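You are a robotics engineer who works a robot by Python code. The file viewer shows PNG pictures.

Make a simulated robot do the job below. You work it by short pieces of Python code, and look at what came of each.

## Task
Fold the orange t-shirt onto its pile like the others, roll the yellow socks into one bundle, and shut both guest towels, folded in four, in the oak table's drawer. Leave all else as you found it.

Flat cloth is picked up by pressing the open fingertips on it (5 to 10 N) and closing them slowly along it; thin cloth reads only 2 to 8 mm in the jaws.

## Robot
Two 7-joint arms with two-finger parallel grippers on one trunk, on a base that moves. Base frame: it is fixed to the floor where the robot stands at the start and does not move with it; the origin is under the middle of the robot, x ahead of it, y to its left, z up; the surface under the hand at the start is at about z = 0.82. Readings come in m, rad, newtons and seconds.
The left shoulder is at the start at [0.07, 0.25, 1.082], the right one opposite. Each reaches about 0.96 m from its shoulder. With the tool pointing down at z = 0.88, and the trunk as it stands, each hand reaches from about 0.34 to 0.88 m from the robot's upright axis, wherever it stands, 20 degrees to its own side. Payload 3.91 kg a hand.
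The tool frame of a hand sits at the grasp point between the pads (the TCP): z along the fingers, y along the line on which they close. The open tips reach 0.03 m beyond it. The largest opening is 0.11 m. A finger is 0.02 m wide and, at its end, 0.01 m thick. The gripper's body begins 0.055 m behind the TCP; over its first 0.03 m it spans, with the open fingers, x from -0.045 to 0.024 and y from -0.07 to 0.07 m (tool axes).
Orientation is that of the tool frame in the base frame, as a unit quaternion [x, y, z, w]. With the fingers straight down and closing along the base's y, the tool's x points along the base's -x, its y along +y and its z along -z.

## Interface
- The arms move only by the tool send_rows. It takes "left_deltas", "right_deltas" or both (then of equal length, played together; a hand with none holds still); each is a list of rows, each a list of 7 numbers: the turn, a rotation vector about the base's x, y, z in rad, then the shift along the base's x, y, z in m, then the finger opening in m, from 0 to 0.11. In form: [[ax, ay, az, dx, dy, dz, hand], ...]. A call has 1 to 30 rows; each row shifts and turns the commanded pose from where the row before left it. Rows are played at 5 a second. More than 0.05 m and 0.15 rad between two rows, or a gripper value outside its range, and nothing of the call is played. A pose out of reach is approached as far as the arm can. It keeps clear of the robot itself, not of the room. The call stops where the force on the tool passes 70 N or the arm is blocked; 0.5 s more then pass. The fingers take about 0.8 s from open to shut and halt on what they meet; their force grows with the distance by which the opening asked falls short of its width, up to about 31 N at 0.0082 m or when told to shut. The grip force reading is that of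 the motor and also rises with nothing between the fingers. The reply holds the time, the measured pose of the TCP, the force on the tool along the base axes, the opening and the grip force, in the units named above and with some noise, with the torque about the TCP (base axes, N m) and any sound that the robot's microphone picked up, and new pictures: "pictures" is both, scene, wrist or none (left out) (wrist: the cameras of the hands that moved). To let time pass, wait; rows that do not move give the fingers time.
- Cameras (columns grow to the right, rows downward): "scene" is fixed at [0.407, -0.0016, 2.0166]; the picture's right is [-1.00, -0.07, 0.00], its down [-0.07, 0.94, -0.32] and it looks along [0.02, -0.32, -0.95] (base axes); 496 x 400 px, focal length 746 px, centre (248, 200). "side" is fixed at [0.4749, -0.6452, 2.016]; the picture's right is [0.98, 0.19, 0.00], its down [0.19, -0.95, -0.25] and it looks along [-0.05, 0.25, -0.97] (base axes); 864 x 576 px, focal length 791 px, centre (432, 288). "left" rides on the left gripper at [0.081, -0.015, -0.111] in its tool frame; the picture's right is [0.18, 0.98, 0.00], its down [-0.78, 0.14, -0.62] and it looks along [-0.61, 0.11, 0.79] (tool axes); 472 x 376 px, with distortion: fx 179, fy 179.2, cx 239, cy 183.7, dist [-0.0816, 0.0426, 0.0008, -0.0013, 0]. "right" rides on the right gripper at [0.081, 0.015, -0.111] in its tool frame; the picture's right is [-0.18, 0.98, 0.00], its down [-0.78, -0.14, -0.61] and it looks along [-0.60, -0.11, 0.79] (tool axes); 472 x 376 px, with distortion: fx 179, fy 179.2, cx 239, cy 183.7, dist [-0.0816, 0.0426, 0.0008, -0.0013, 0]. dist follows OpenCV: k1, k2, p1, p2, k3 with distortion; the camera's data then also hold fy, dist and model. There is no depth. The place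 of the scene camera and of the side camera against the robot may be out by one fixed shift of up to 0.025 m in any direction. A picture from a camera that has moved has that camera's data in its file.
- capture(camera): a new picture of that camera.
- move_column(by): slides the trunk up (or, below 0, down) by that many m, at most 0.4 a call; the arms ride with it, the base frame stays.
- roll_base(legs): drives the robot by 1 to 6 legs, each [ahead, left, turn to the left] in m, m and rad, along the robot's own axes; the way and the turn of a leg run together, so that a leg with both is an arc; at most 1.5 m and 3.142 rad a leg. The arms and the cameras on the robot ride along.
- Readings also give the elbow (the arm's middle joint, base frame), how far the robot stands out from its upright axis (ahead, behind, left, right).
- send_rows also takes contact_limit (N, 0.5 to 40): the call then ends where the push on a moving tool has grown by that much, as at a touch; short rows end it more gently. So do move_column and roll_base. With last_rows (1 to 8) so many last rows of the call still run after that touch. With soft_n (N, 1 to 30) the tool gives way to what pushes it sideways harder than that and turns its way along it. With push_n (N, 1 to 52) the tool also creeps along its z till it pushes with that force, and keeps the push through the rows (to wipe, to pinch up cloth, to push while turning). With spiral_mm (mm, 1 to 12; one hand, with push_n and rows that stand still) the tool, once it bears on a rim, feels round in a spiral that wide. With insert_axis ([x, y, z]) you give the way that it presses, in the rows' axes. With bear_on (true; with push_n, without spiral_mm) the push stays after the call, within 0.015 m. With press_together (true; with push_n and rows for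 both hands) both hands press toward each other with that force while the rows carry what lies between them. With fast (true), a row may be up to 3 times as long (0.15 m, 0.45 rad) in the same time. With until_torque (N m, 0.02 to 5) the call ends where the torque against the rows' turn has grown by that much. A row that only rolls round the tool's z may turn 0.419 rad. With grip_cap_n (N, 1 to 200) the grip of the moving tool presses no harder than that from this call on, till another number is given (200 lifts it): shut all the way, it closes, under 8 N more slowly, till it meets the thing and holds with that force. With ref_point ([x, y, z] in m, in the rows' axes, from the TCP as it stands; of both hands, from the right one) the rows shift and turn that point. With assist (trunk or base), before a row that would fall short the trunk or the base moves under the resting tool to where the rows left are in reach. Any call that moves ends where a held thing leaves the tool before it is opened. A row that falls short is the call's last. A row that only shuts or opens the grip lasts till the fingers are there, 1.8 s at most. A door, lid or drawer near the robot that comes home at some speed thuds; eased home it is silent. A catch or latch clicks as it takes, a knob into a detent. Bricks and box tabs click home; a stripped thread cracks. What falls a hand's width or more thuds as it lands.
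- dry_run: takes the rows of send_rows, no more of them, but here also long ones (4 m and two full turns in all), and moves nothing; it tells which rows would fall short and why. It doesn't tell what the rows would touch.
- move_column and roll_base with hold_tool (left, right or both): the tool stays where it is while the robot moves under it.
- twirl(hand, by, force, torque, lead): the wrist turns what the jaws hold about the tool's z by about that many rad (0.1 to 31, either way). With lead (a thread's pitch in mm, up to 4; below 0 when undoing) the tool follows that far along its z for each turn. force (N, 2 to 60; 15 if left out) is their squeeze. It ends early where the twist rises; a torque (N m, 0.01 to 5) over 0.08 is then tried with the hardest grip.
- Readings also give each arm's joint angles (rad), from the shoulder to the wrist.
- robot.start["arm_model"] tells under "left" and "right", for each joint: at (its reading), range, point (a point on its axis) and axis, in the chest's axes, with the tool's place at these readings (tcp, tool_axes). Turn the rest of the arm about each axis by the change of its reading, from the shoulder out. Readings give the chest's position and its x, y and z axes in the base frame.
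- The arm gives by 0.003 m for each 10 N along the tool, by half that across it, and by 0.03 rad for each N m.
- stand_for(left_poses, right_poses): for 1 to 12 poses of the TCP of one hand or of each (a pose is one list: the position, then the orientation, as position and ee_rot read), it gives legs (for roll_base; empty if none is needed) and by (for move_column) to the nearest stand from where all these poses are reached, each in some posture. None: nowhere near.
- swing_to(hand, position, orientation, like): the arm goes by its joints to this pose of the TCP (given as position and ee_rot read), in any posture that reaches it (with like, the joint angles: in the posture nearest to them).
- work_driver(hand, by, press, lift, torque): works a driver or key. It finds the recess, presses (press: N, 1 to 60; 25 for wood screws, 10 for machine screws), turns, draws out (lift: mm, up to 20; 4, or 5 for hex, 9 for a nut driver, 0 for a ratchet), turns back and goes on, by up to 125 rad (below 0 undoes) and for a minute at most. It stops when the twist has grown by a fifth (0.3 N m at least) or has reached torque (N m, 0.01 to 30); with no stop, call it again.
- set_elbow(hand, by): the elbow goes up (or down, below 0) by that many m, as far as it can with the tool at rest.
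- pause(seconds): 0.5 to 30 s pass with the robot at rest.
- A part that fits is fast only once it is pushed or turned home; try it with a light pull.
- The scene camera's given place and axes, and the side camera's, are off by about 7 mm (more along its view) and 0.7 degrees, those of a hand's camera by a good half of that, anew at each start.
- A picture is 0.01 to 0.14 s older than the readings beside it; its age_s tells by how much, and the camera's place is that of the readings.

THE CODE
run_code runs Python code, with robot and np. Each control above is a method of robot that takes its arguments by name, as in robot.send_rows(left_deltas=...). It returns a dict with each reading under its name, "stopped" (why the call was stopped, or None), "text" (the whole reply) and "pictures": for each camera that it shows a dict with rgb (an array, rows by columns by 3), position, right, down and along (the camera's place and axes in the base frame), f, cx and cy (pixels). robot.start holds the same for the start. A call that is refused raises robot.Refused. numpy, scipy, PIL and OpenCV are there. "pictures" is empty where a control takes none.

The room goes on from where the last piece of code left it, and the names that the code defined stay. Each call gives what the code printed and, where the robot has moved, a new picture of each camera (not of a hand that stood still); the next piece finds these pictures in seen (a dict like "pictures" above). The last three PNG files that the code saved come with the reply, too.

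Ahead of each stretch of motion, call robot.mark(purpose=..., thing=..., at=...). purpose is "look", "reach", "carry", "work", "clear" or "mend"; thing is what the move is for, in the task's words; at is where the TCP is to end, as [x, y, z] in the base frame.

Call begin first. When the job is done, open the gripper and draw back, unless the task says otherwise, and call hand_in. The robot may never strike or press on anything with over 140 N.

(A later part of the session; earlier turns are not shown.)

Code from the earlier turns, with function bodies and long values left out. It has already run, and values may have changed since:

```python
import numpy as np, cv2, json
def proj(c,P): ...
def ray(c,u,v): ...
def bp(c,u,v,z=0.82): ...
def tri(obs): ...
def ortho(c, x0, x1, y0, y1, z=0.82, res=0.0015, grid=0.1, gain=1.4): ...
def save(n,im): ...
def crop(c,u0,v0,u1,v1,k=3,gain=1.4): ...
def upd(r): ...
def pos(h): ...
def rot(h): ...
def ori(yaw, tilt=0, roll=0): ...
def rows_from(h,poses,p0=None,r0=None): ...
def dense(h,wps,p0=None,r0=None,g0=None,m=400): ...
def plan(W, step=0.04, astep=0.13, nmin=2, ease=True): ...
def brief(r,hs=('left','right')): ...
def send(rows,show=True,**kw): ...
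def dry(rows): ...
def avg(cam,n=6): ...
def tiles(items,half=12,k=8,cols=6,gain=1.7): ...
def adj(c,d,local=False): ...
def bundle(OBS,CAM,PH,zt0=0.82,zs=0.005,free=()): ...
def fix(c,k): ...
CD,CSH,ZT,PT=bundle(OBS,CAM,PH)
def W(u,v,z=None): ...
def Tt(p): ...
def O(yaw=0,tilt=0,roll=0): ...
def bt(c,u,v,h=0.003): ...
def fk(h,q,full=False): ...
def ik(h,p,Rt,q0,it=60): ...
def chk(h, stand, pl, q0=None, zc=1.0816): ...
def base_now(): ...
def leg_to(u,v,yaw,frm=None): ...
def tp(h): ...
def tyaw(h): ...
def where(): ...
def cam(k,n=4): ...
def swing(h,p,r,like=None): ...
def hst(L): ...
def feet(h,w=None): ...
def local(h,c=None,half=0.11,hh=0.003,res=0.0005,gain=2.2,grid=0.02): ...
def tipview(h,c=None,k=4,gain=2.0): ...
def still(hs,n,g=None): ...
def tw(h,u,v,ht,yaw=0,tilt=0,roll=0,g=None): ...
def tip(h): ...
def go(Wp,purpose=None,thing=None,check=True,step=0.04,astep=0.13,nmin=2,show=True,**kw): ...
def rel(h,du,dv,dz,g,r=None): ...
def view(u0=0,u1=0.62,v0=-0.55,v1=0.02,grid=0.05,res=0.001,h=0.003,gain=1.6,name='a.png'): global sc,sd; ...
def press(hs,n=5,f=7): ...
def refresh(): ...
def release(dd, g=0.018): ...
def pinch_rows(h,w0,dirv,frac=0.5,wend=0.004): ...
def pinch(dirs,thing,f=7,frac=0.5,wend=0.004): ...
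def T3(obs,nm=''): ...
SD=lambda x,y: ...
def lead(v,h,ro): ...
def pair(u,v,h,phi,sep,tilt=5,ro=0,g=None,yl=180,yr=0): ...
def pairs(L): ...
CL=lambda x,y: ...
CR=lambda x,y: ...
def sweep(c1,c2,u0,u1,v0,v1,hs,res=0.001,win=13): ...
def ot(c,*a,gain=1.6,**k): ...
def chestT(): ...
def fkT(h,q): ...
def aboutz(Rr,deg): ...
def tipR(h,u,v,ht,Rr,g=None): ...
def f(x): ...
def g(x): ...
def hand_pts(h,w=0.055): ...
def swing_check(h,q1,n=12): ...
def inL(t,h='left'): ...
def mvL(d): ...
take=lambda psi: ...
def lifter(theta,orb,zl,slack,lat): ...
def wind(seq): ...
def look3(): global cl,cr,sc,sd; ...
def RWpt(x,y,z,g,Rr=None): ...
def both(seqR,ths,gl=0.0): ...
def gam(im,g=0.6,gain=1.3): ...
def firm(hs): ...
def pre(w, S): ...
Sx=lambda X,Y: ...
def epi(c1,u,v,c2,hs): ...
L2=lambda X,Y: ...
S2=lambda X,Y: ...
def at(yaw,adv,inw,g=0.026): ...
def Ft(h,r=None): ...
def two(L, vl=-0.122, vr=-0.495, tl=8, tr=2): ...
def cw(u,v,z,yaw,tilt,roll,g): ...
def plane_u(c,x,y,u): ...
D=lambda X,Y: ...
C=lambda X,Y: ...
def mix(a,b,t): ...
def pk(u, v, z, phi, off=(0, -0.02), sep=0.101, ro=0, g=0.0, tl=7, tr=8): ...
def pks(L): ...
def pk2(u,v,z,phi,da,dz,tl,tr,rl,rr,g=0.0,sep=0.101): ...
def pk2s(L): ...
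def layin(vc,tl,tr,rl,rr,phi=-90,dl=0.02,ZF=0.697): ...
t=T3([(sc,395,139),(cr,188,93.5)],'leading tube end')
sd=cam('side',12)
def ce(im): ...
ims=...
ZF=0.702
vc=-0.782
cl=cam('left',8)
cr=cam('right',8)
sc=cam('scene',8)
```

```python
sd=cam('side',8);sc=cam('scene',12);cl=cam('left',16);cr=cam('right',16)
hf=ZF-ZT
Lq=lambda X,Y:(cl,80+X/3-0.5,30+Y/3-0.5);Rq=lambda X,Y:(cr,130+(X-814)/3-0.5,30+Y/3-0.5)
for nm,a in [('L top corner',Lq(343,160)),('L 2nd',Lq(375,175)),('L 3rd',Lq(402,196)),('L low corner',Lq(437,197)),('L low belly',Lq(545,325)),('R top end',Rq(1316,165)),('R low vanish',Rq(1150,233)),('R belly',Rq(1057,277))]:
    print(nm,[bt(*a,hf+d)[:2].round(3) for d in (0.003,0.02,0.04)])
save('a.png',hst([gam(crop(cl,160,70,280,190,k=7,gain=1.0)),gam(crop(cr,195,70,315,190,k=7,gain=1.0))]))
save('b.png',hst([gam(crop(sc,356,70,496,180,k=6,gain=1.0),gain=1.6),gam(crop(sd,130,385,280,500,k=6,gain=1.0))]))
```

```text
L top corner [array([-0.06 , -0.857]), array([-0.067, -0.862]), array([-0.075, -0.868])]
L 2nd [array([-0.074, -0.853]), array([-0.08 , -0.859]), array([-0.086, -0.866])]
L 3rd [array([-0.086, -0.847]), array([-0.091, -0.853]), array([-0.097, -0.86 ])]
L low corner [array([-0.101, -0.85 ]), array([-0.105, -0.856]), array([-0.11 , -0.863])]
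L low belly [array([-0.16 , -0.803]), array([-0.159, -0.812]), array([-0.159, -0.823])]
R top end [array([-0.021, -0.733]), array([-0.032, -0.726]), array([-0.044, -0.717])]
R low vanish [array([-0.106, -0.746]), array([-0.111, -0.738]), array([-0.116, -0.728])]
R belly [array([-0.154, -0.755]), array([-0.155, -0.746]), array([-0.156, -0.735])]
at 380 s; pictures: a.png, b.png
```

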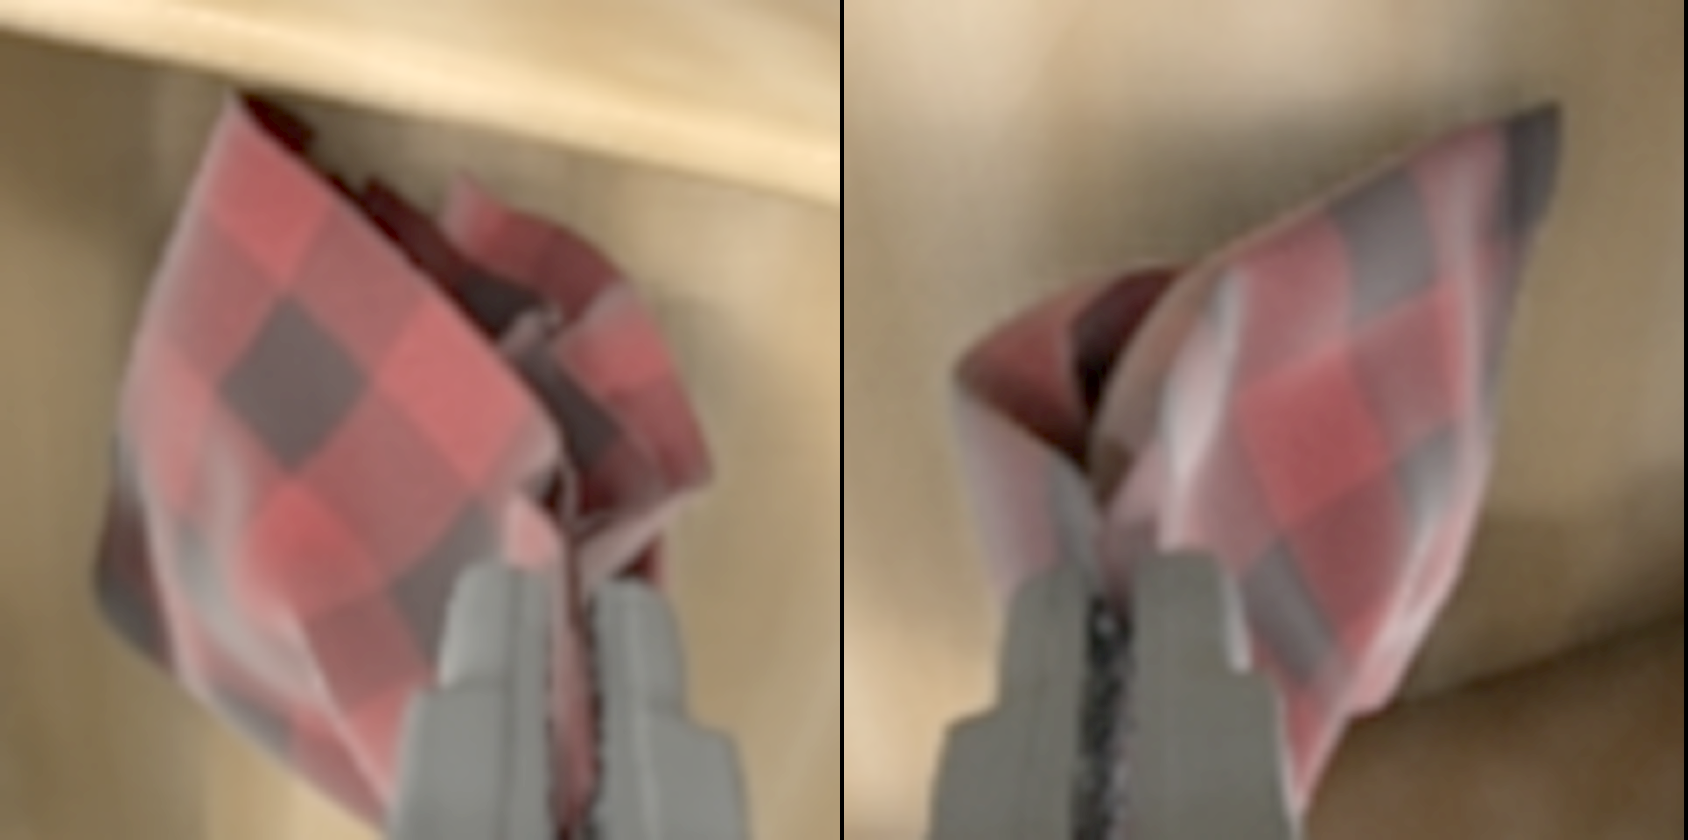

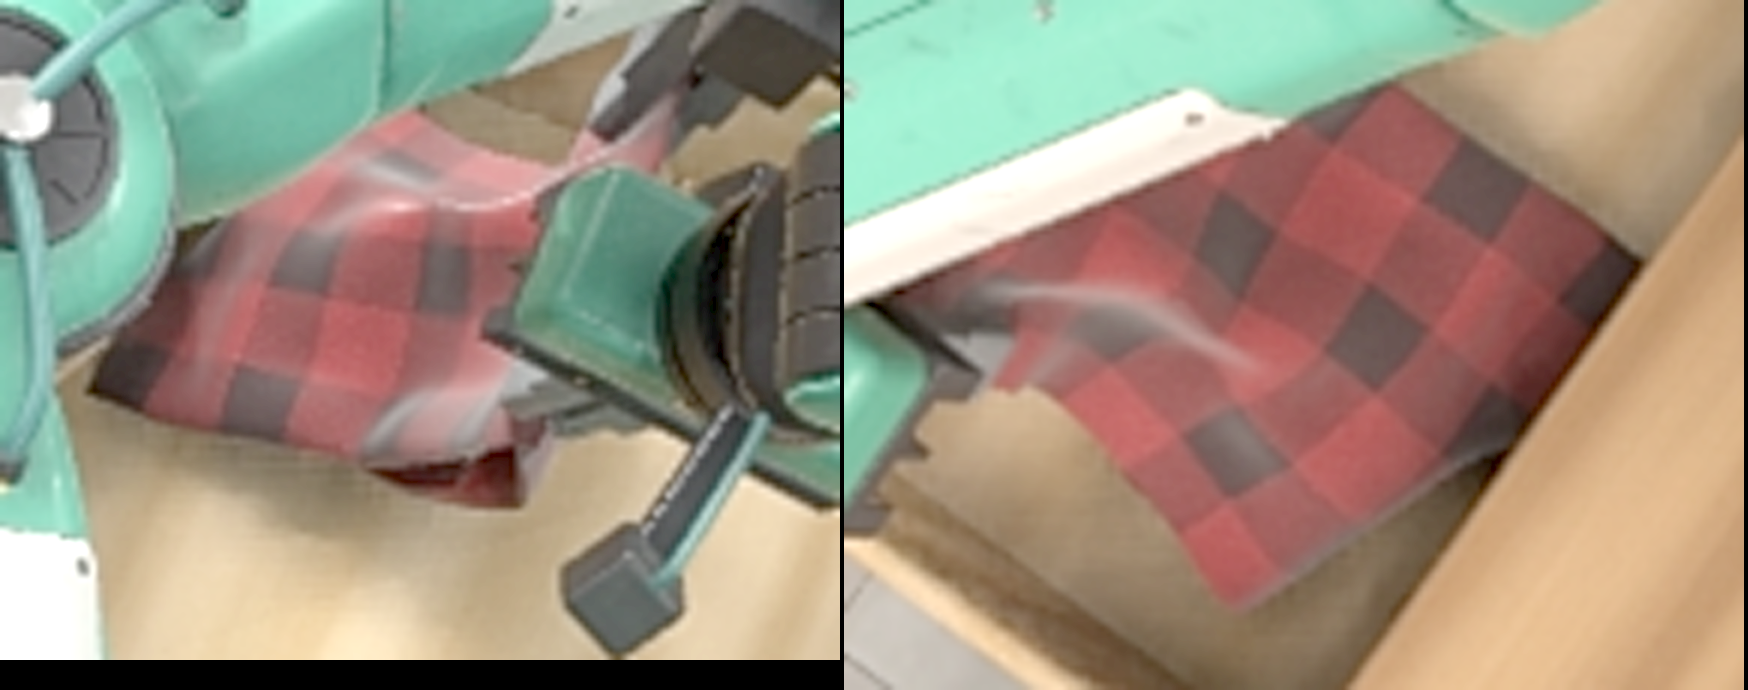

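```python
go(pk2s([(-0.195,vc,0.795,-90,-0.004,-0.012,7,11,14,17,0.0,0.098),(-0.235,vc,0.765,-90,-0.003,-0.005,7,10,17,17,0.0,0.098),(-0.255,vc,0.752,-90,-0.004,-0.002,7,10,17,17,0.0,0.098)]),'carry','red guest towel',step=0.015,astep=0.1)
cl=cam('left',8);cr=cam('right',8);sc=cam('scene',8);sd=cam('side',8)
save('a.png',hst([gam(crop(cl,60,30,330,240,k=3,gain=1.0)),gam(crop(cr,160,30,430,240,k=3,gain=1.0))]))
save('b.png',hst([gam(crop(sc,356,70,496,200,k=5,gain=1.0),gain=1.6),gam(crop(sd,80,350,280,500,k=5,gain=1.0))]))
```

```text
t 382.8 stopped: None
  left p [-0.0569 -0.5947  0.7753] F [0.6, 2.0, -0.6] w 0.0042 g 31.6 q [1.555, -0.122, -1.936, 1.026, -1.527, 1.546, 0.78]
  right p [-0.0207 -0.4952  0.7802] F [-0.2, -1.3, 0.3] w 0.0038 g 30.9 q [1.707, 0.443, -2.068, 1.95, 1.211, -0.89, 1.972]
  > left joints allow a turn about the tool's z of: [3.665, -2.269]
  > right joints allow a turn about the tool's z of: [1.222, -5.236]
at 383 s; pictures: scene, right, left, side, a.png, b.png
```

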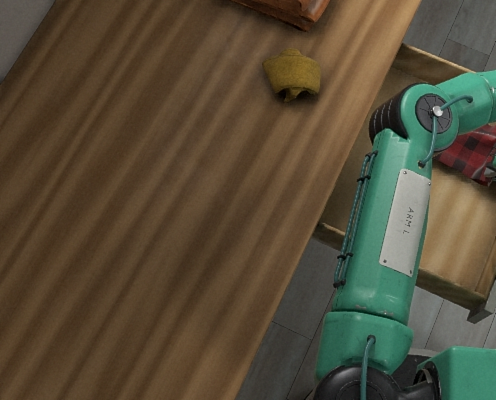

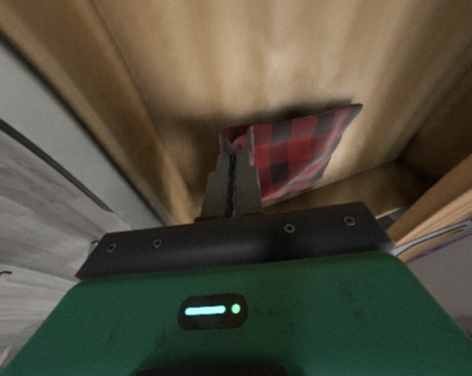

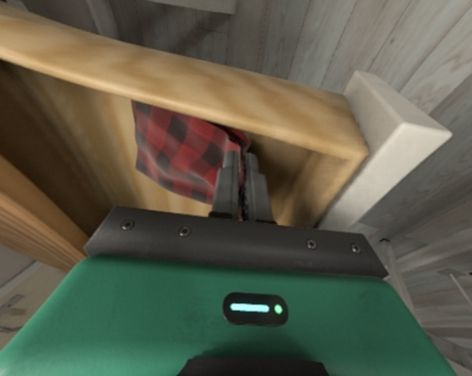

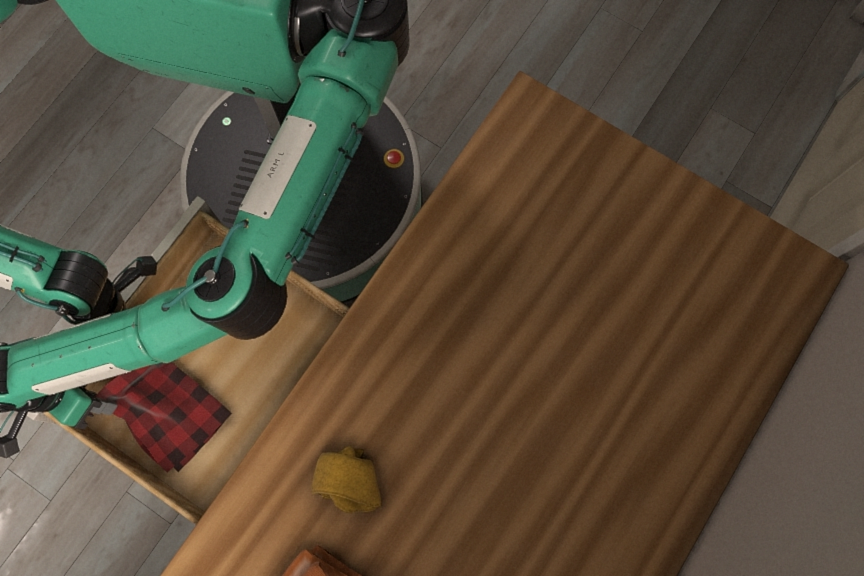

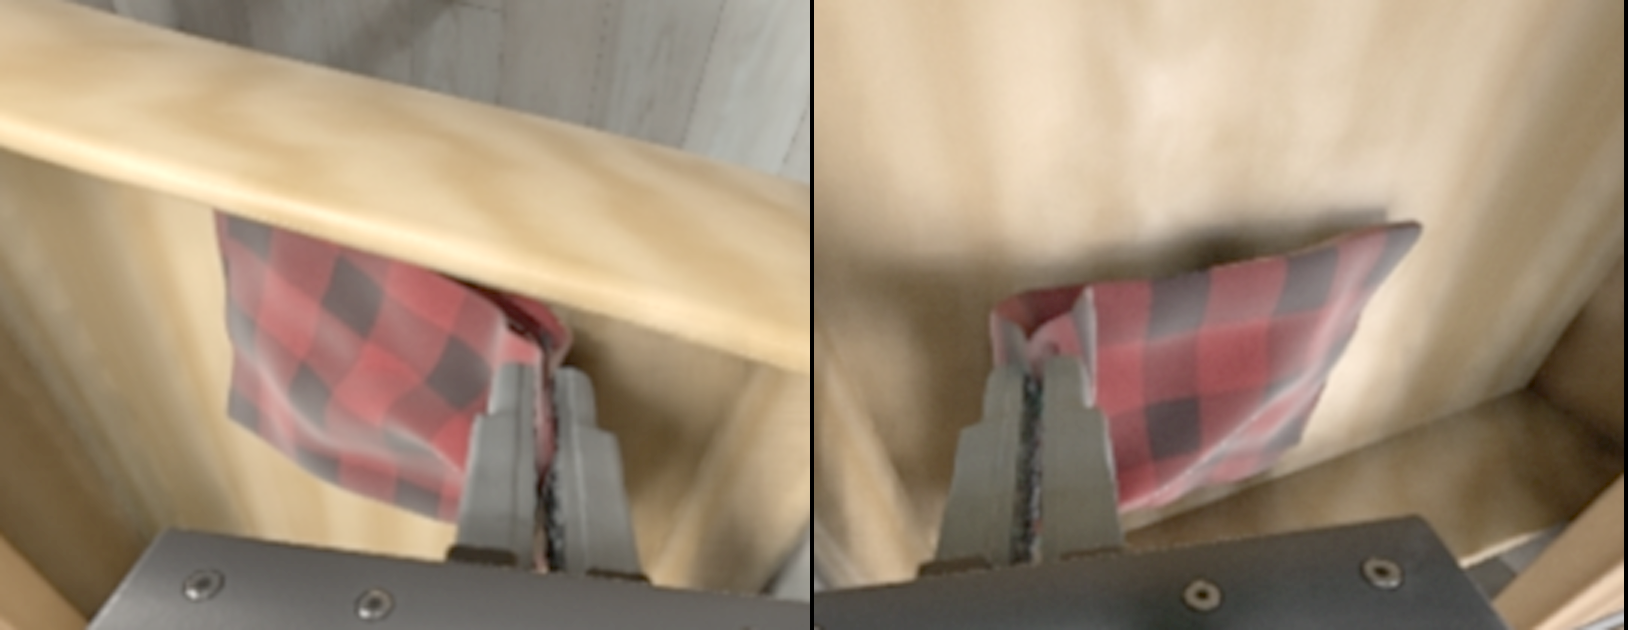

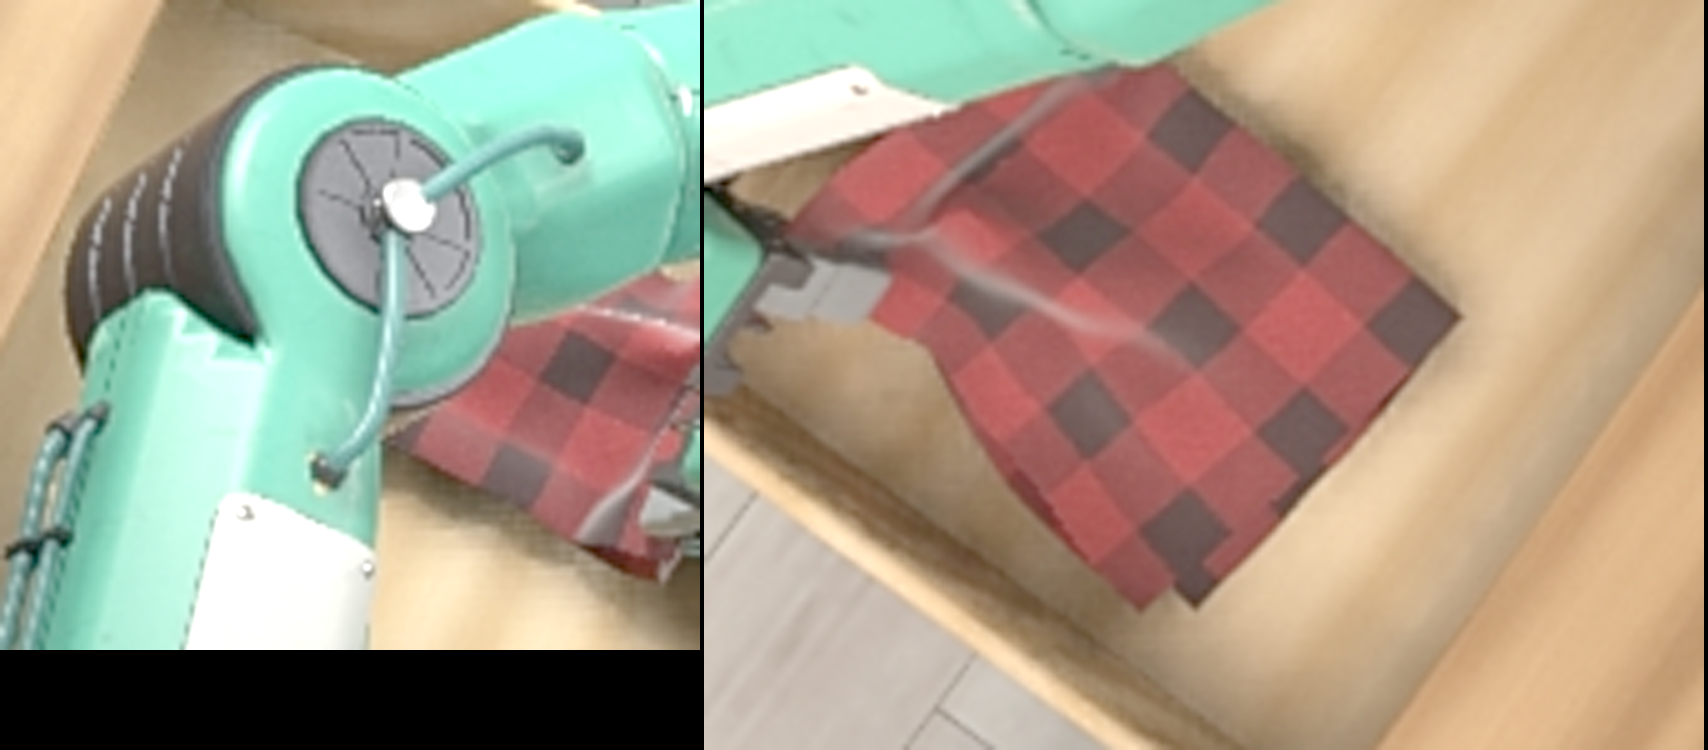

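```python
for nm,a in [('top R end',(sd,231,413)),('top L end',(sd,167.3,471.6)),('2nd L end',(sd,178,471.3))]: print(nm,bt(*a,hf+0.008).round(3))
T3([(sc,488,186),(cr,219.5,131)],'belly R')
print(bt(cr,160+(1388-814)/3,30+210/3,hf).round(3),bt(cr,160+(1230-814)/3,30+235/3,hf).round(3))
cl=cam('left',16);cr=cam('right',16)
save('a.png',hst([gam(crop(cl,190,105,270,175,k=10,gain=1.0),g=0.5),gam(crop(cr,200,90,370,170,k=6,gain=1.0),g=0.5)]))
print(tip('left'),tip('right'))
```

```text
top R end [-0.088 -0.735  0.71 ]
top L end [-0.117 -0.867  0.71 ]
2nd L end [-0.103 -0.857  0.71 ]
belly R [-0.259 -0.718 -0.099] [array([ 0.1, -0. ]), array([-0. , -0.1])]
[-0.088 -0.74   0.702] [-0.163 -0.732  0.702]
[-0.25141117 -0.83080838 -0.07615779] [-0.25466009 -0.73329045 -0.07403751]
at 383 s; pictures: a.png
```

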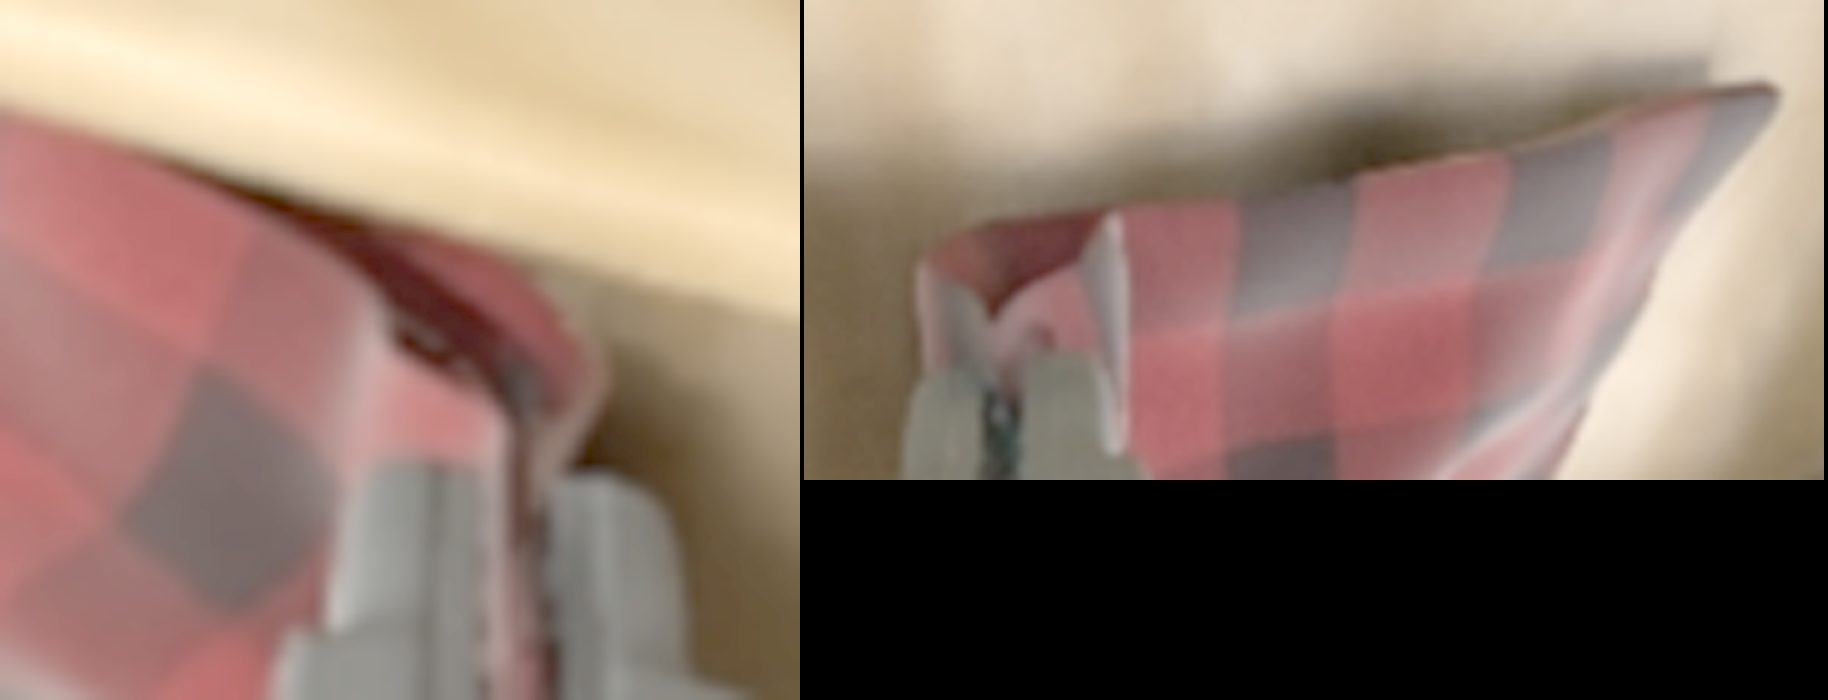

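```python
robot.mark(purpose='clear',thing='red guest towel',at=W(-0.25,-0.78,0.9).tolist())
release({'left':[-0.002,0,0.002],'right':[-0.002,0,0.002]},g=0.016)
cl=cam('left',6);cr=cam('right',6);sd=cam('side',6)
save('a.png',hst([gam(crop(cl,100,80,330,240,k=3,gain=1.0)),gam(crop(cr,160,80,390,240,k=3,gain=1.0)),gam(crop(sd,80,350,260,500,k=3,gain=1.0))]))
```

```text
released [('left', 0.0163, 0.1), ('right', 0.016, 0.0)]
at 384 s; pictures: scene, right, left, side, a.png
```

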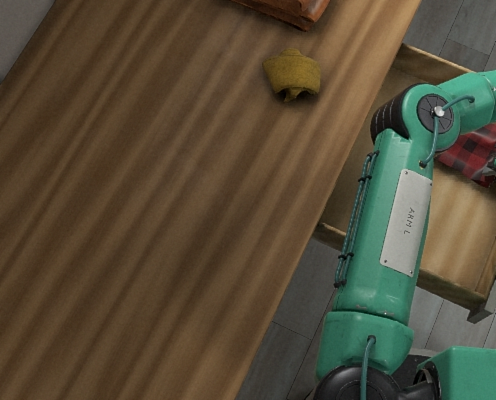

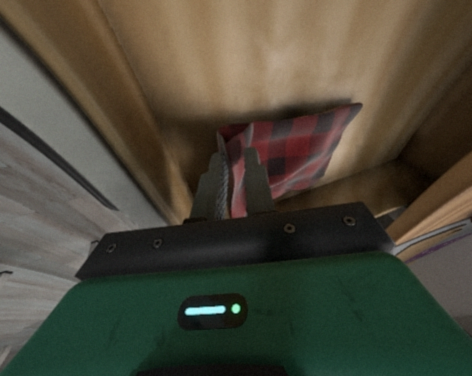

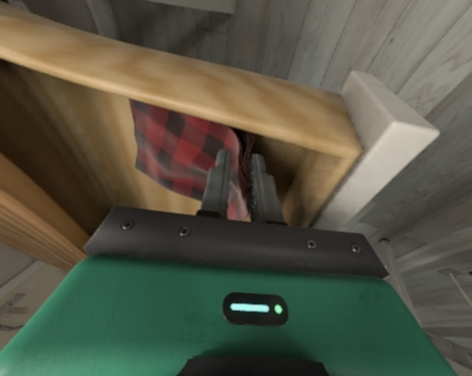

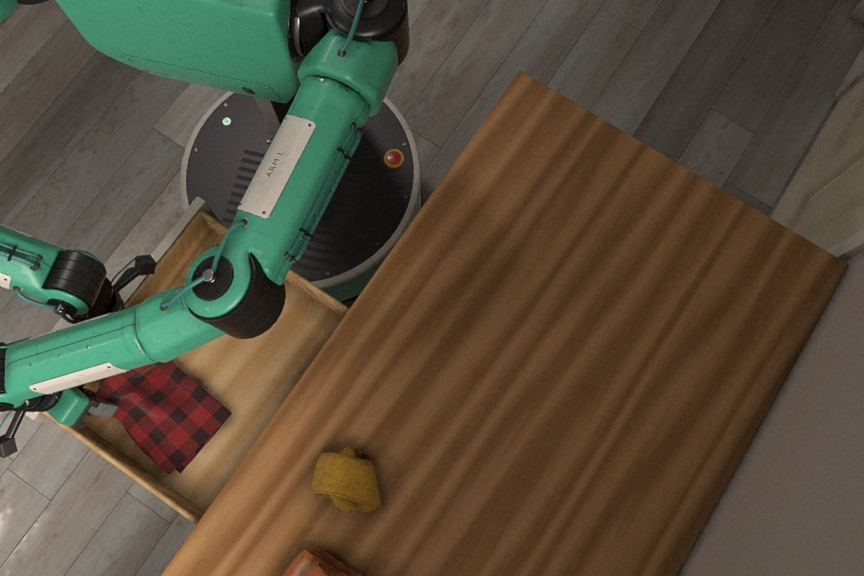

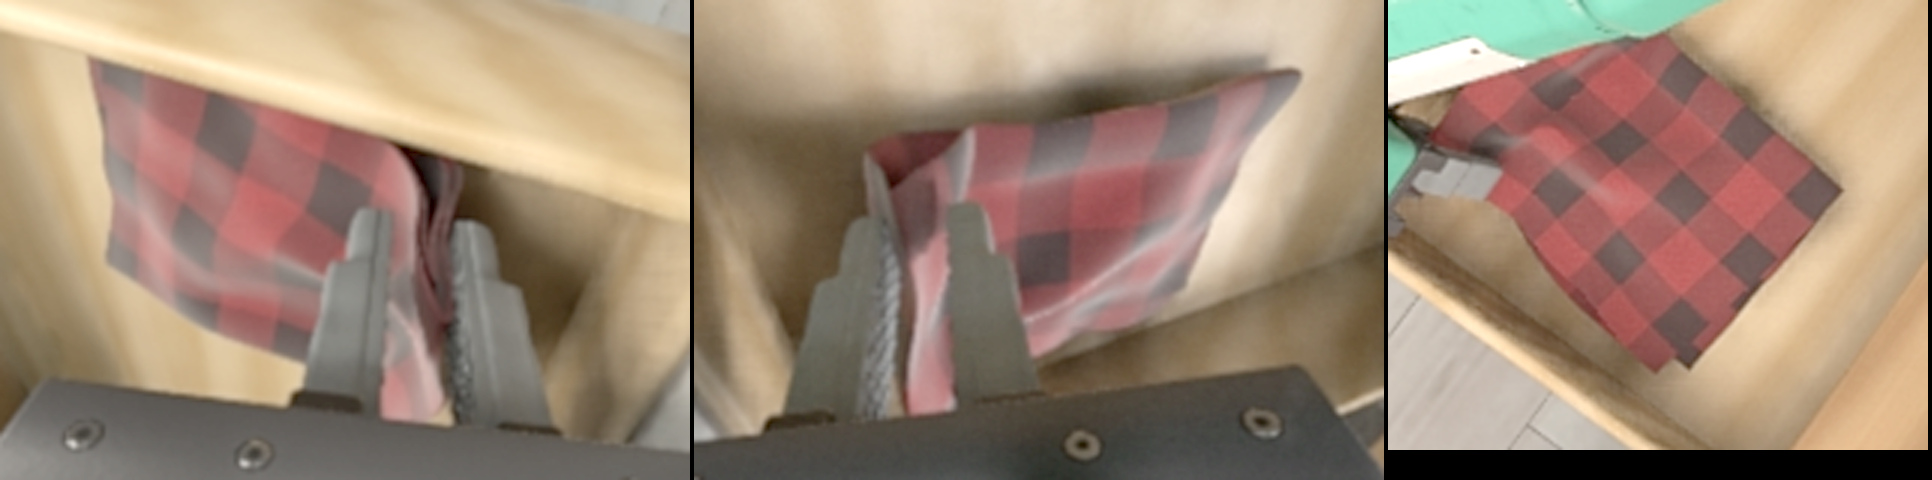

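```python
go(pk2s([(-0.264,vc,0.778,-90,-0.004,-0.002,7,10,17,17,0.016,0.098),(-0.282,vc,0.815,-90,-0.002,0,7,10,15,15,0.016,0.104),(-0.275,vc,0.87,-88,0,0,7,10,8,8,0.022,0.14)]),'clear','red guest towel',step=0.016,astep=0.1)
cl=cam('left',8);cr=cam('right',8);sd=cam('side',6)
save('a.png',hst([gam(crop(cl,100,60,330,240,k=3,gain=1.0)),gam(crop(cr,160,60,390,240,k=3,gain=1.0)),gam(crop(sd,60,330,260,510,k=3,gain=1.0))]))
```

```text
t 386.4 stopped: None
  left p [-0.0798 -0.6085  0.8973] F [-0.3, 0.9, 0.0] w 0.0224 g 0.1 q [1.681, -0.101, -1.768, 0.979, -1.386, 1.642, 0.742]
  right p [-0.03   -0.4686  0.8994] F [0.1, 0.2, -0.5] w 0.0228 g 0.1 q [1.948, 0.443, -1.981, 2.033, 1.553, -1.117, 1.868]
  > left joints allow a turn about the tool's z of: [3.665, -2.269]
  > right joints allow a turn about the tool's z of: [1.047, -4.712]
at 386 s; pictures: scene, right, left, side, a.png
```

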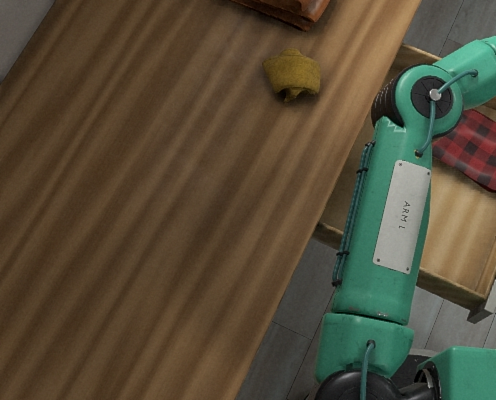

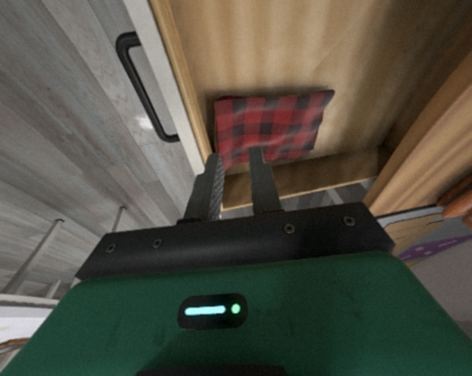

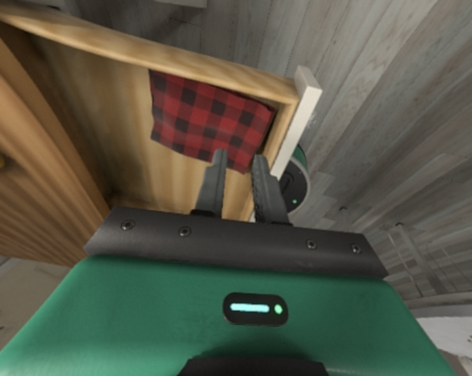

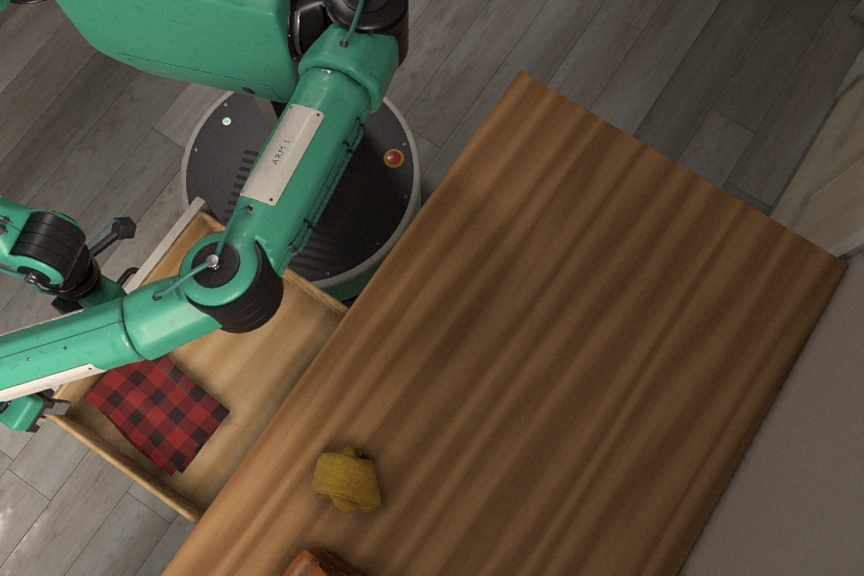

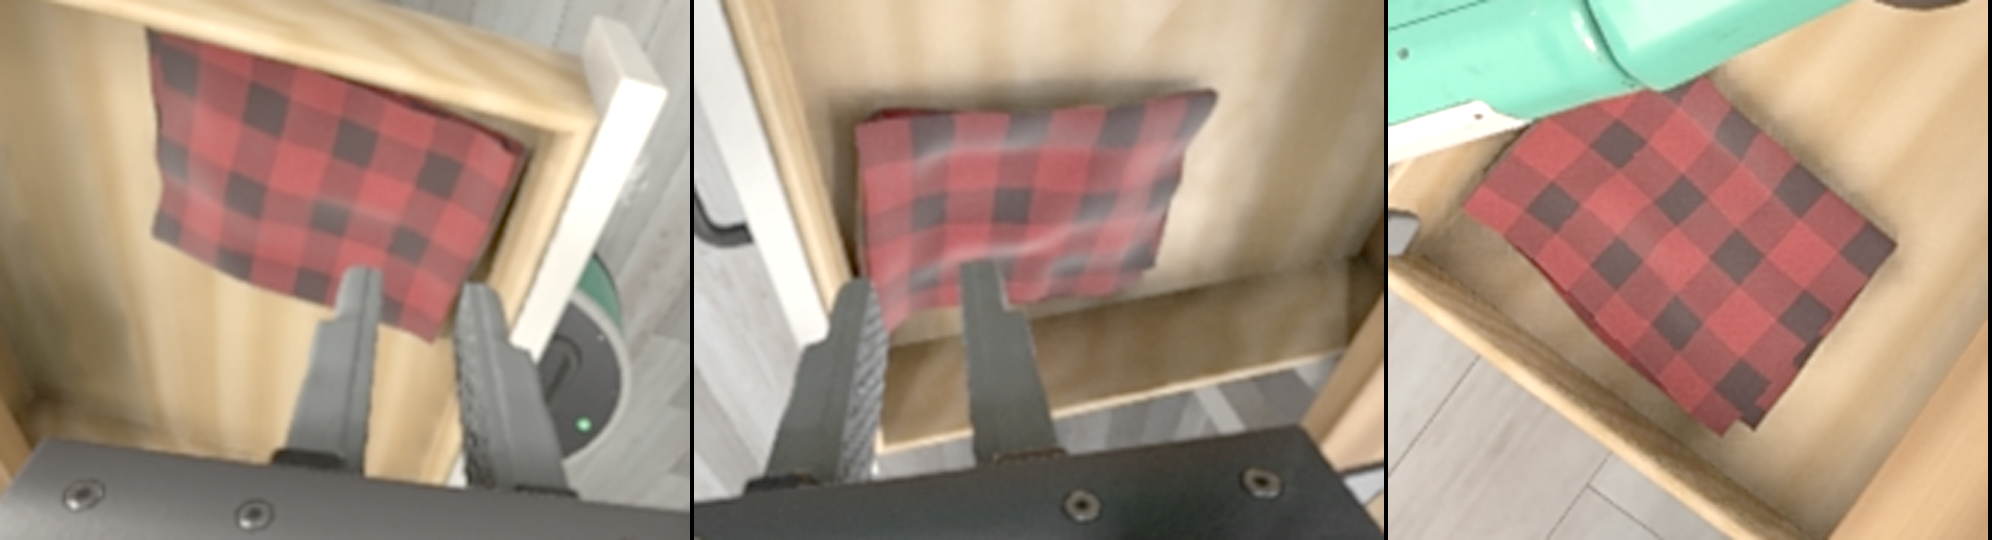

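```python
SG=(-0.31,-0.33,0)
go({'right':[pre(tw('right',0.27,-0.64,0.17,0,5,0,0.04),SG)],'left':[pre(tw('left',0.30,-0.24,0.20,235,25,0,0.04),SG)]},'reach','green guest towel',show=False)
sd=cam('side',8)
save('c.png',gam(ot(sd,-0.35,0.02,-0.92,-0.46,h=ZF-ZT+0.015,res=0.0006,grid=0.05,gain=1.0)))
r=upd(robot.roll_base(legs=[leg_to(*SG)]));print(r['stopped'])
crA=cam('right',10)
go({'right':[tw('right',0.44,-0.83,0.17,0,5,0,0.04)]},'reach','green guest towel')
where()
cr=cam('right',12)
save('a.png',gam(crop(cr,60,20,420,230,k=5,gain=1.0)))
save('b.png',gam(crop(crA,0,40,300,230,k=5,gain=1.0)))
```

```text
None
t 395.1 stopped: None
  right p [ 0.5926 -0.8493  1.0249] F [-0.3, 0.9, -0.2] w 0.0388 g 0.1 q [1.953, 0.771, -1.979, 0.89, 1.862, -1.552, 0.079]
  > right joints allow a turn about the tool's z of: [2.967, -2.967]
base [-0.307 -0.331  0.293] chest z 1.0835
  left uvz [ 0.3084 -0.2205  1.0507] yaw -124 zaxis [-0.23 -0.35 -0.91] w 0.0391 elbow [0.1  0.12 1.17]
  right uvz [ 0.4373 -0.8303  1.0249] yaw 0 zaxis [ 0.08  0.   -1.  ] w 0.0388 elbow [ 0.05 -0.84  1.19]
at 395 s; pictures: scene, right, left, side, c.png, a.png, b.png
```

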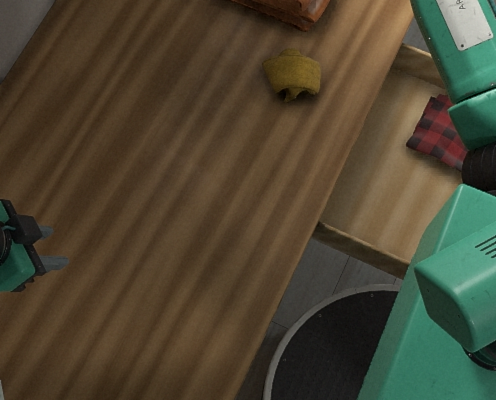

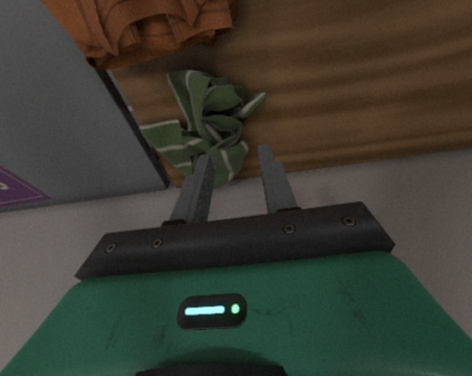

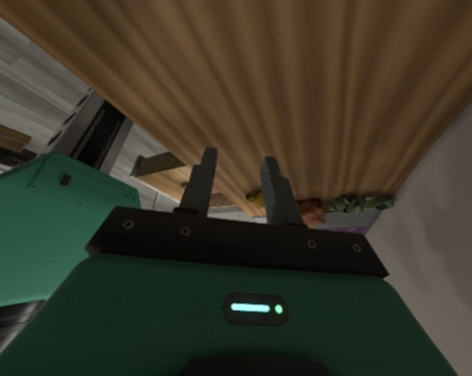

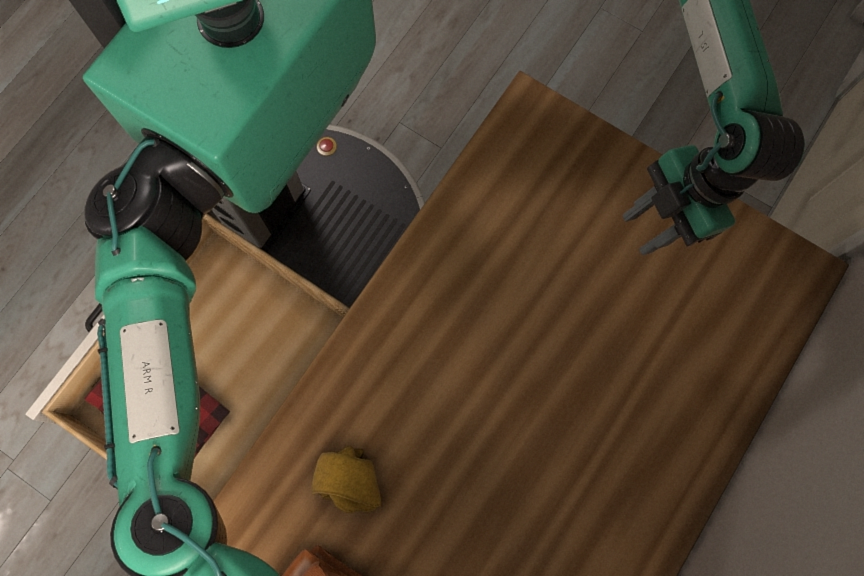

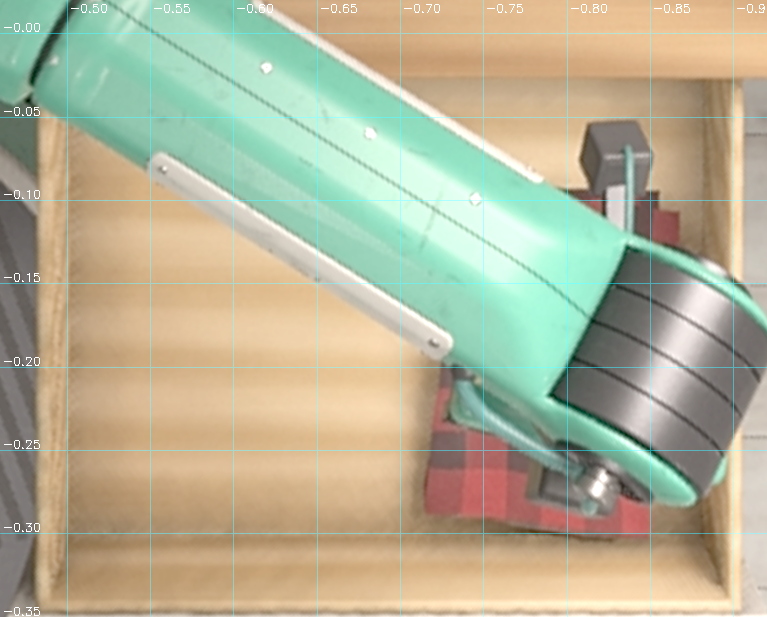

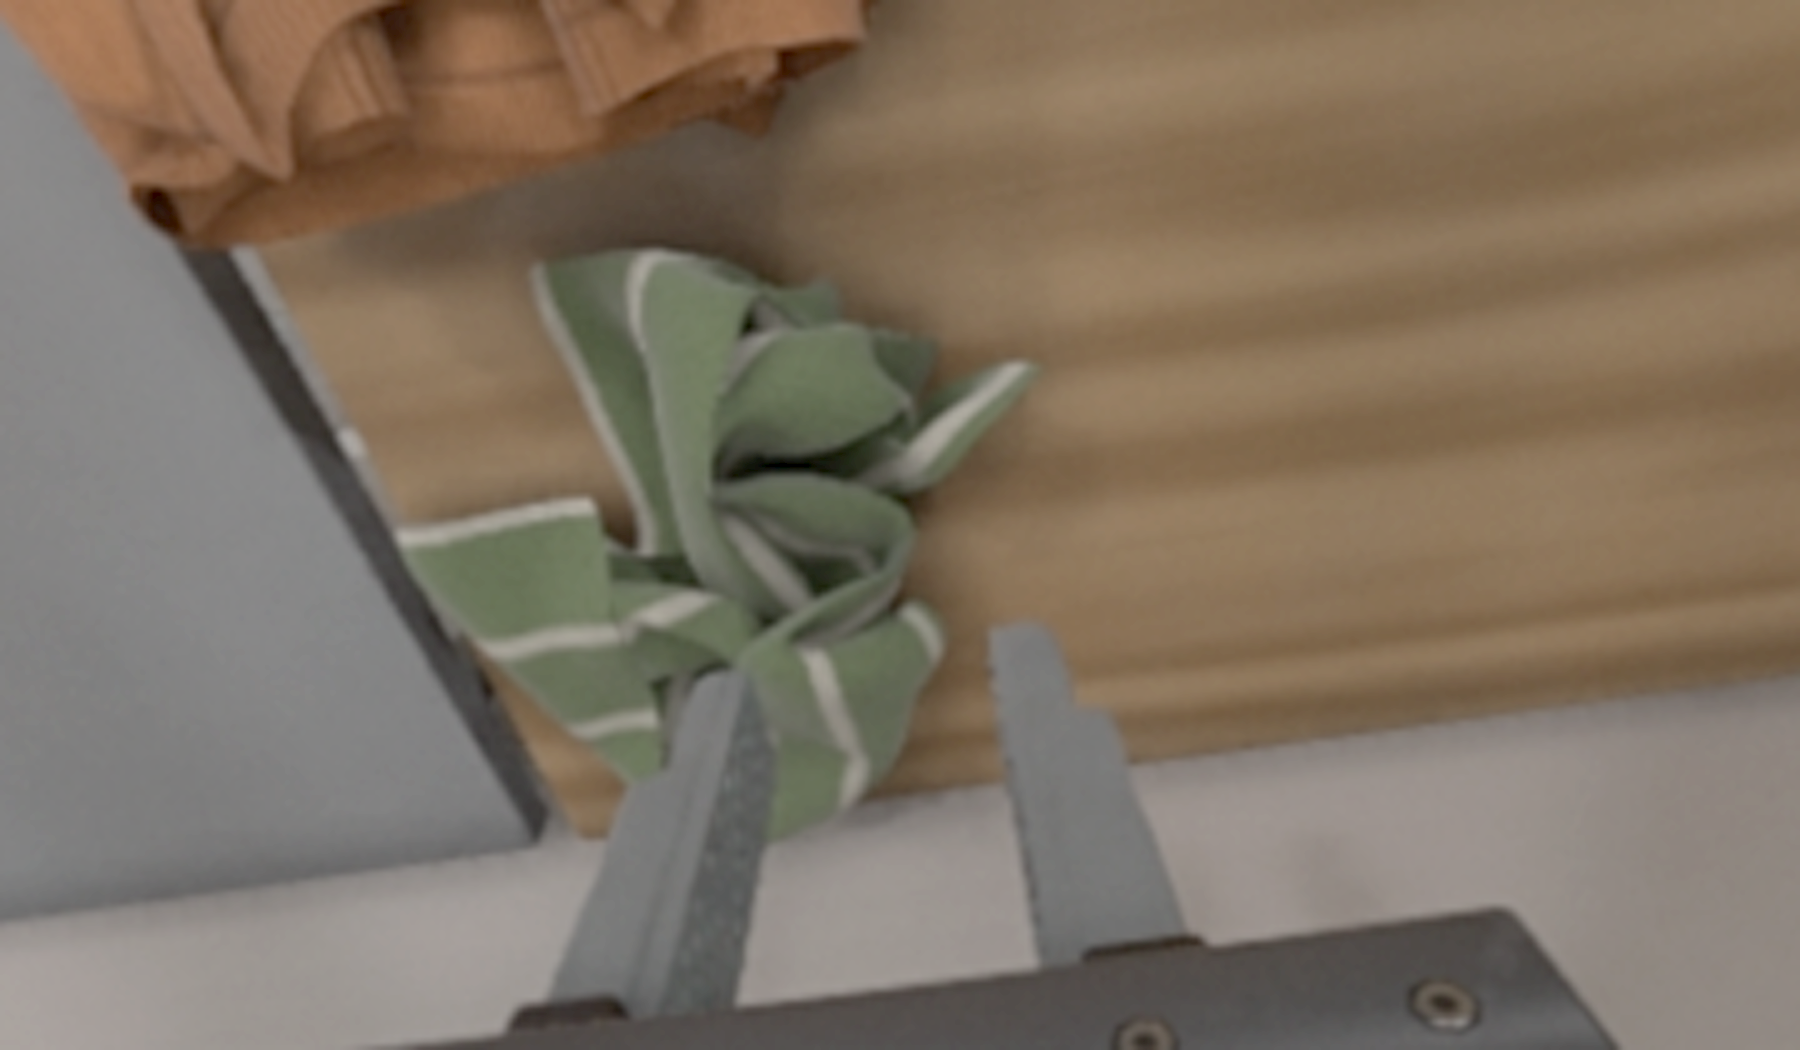

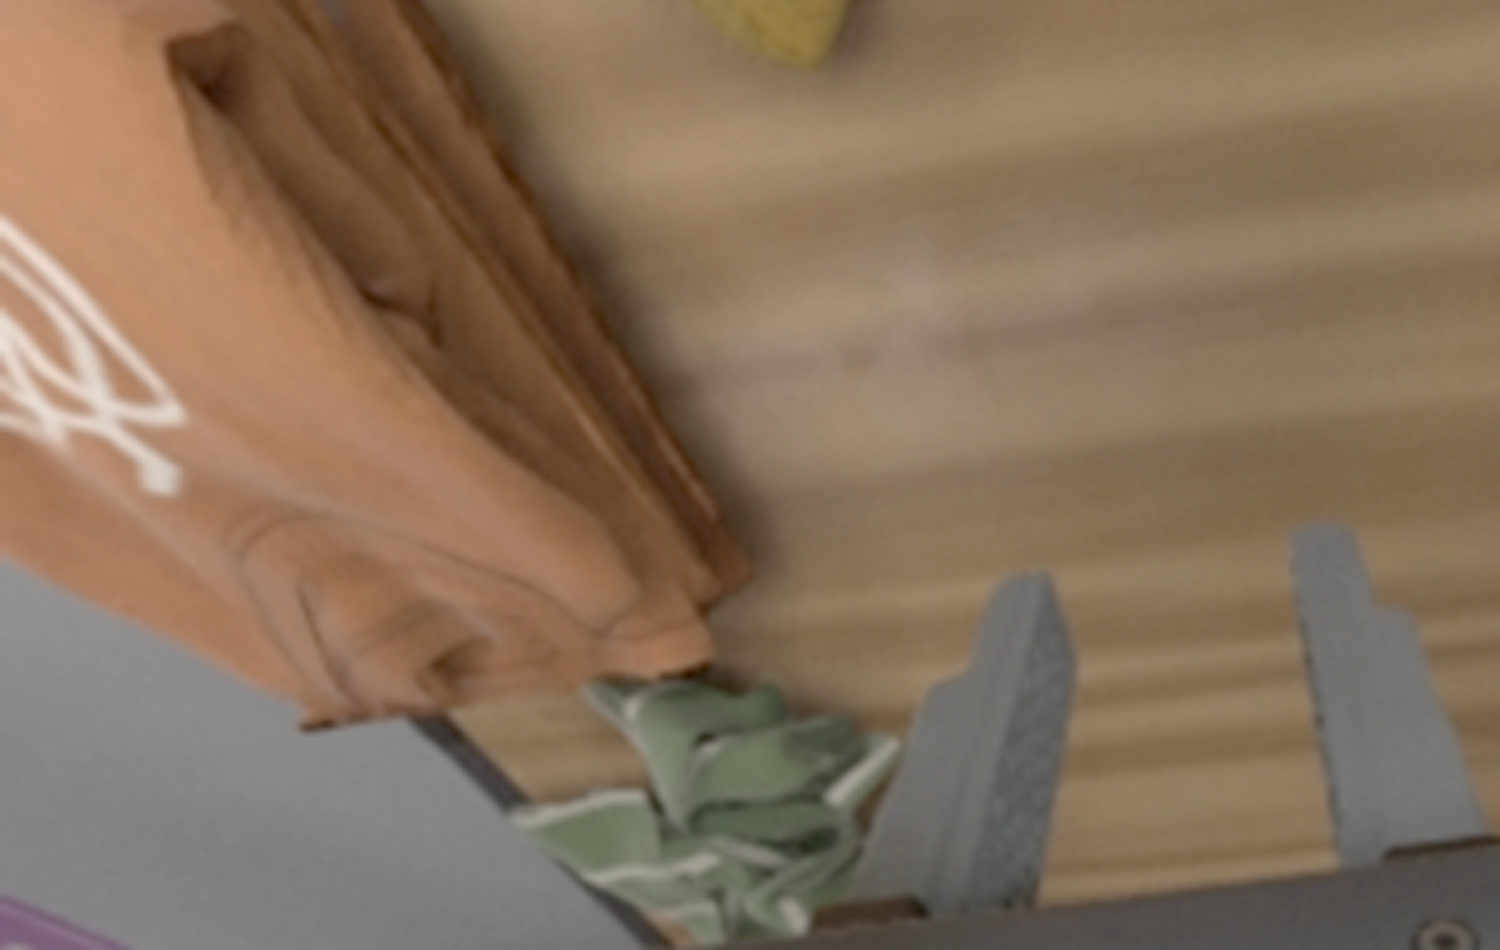

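```python
A_=lambda X,Y:(cr,60+X/5-0.5,20+Y/5-0.5);B_=lambda X,Y:(crA,X/5-0.5,40+Y/5-0.5)
T3([A_(397,535),B_(513,812)],'G1');T3([A_(590,498),B_(645,790)],'G1 fold');T3([A_(533,265),B_(583,683)],'G2');T3([A_(490,650),B_(585,876)],'stripe1 edge');T3([A_(1038,365),B_(897,740)],'tip left')
save('a.png',gam(ot(cr,0.33,0.63,-1.05,-0.75,h=0.004,res=0.0004,grid=0.02,gain=1.0)))
```

```text
G1 [ 0.453 -0.997  0.008] [array([0.6, 0.3]), array([-0.5, -0.1])]
G1 fold [ 0.457 -0.93   0.   ] [array([0.6, 0.5]), array([-0.5, -0.2])]
G2 [ 0.389 -0.918  0.001] [array([1.6, 1.1]), array([-1.2, -0.4])]
stripe1 edge [ 0.497 -0.982  0.016] [array([0.2, 0.1]), array([-0.2, -0.1])]
tip left [ 0.434 -0.782  0.018] [array([-0.8, -0.9]), array([0.6, 0.5])]
at 395 s; pictures: a.png
```

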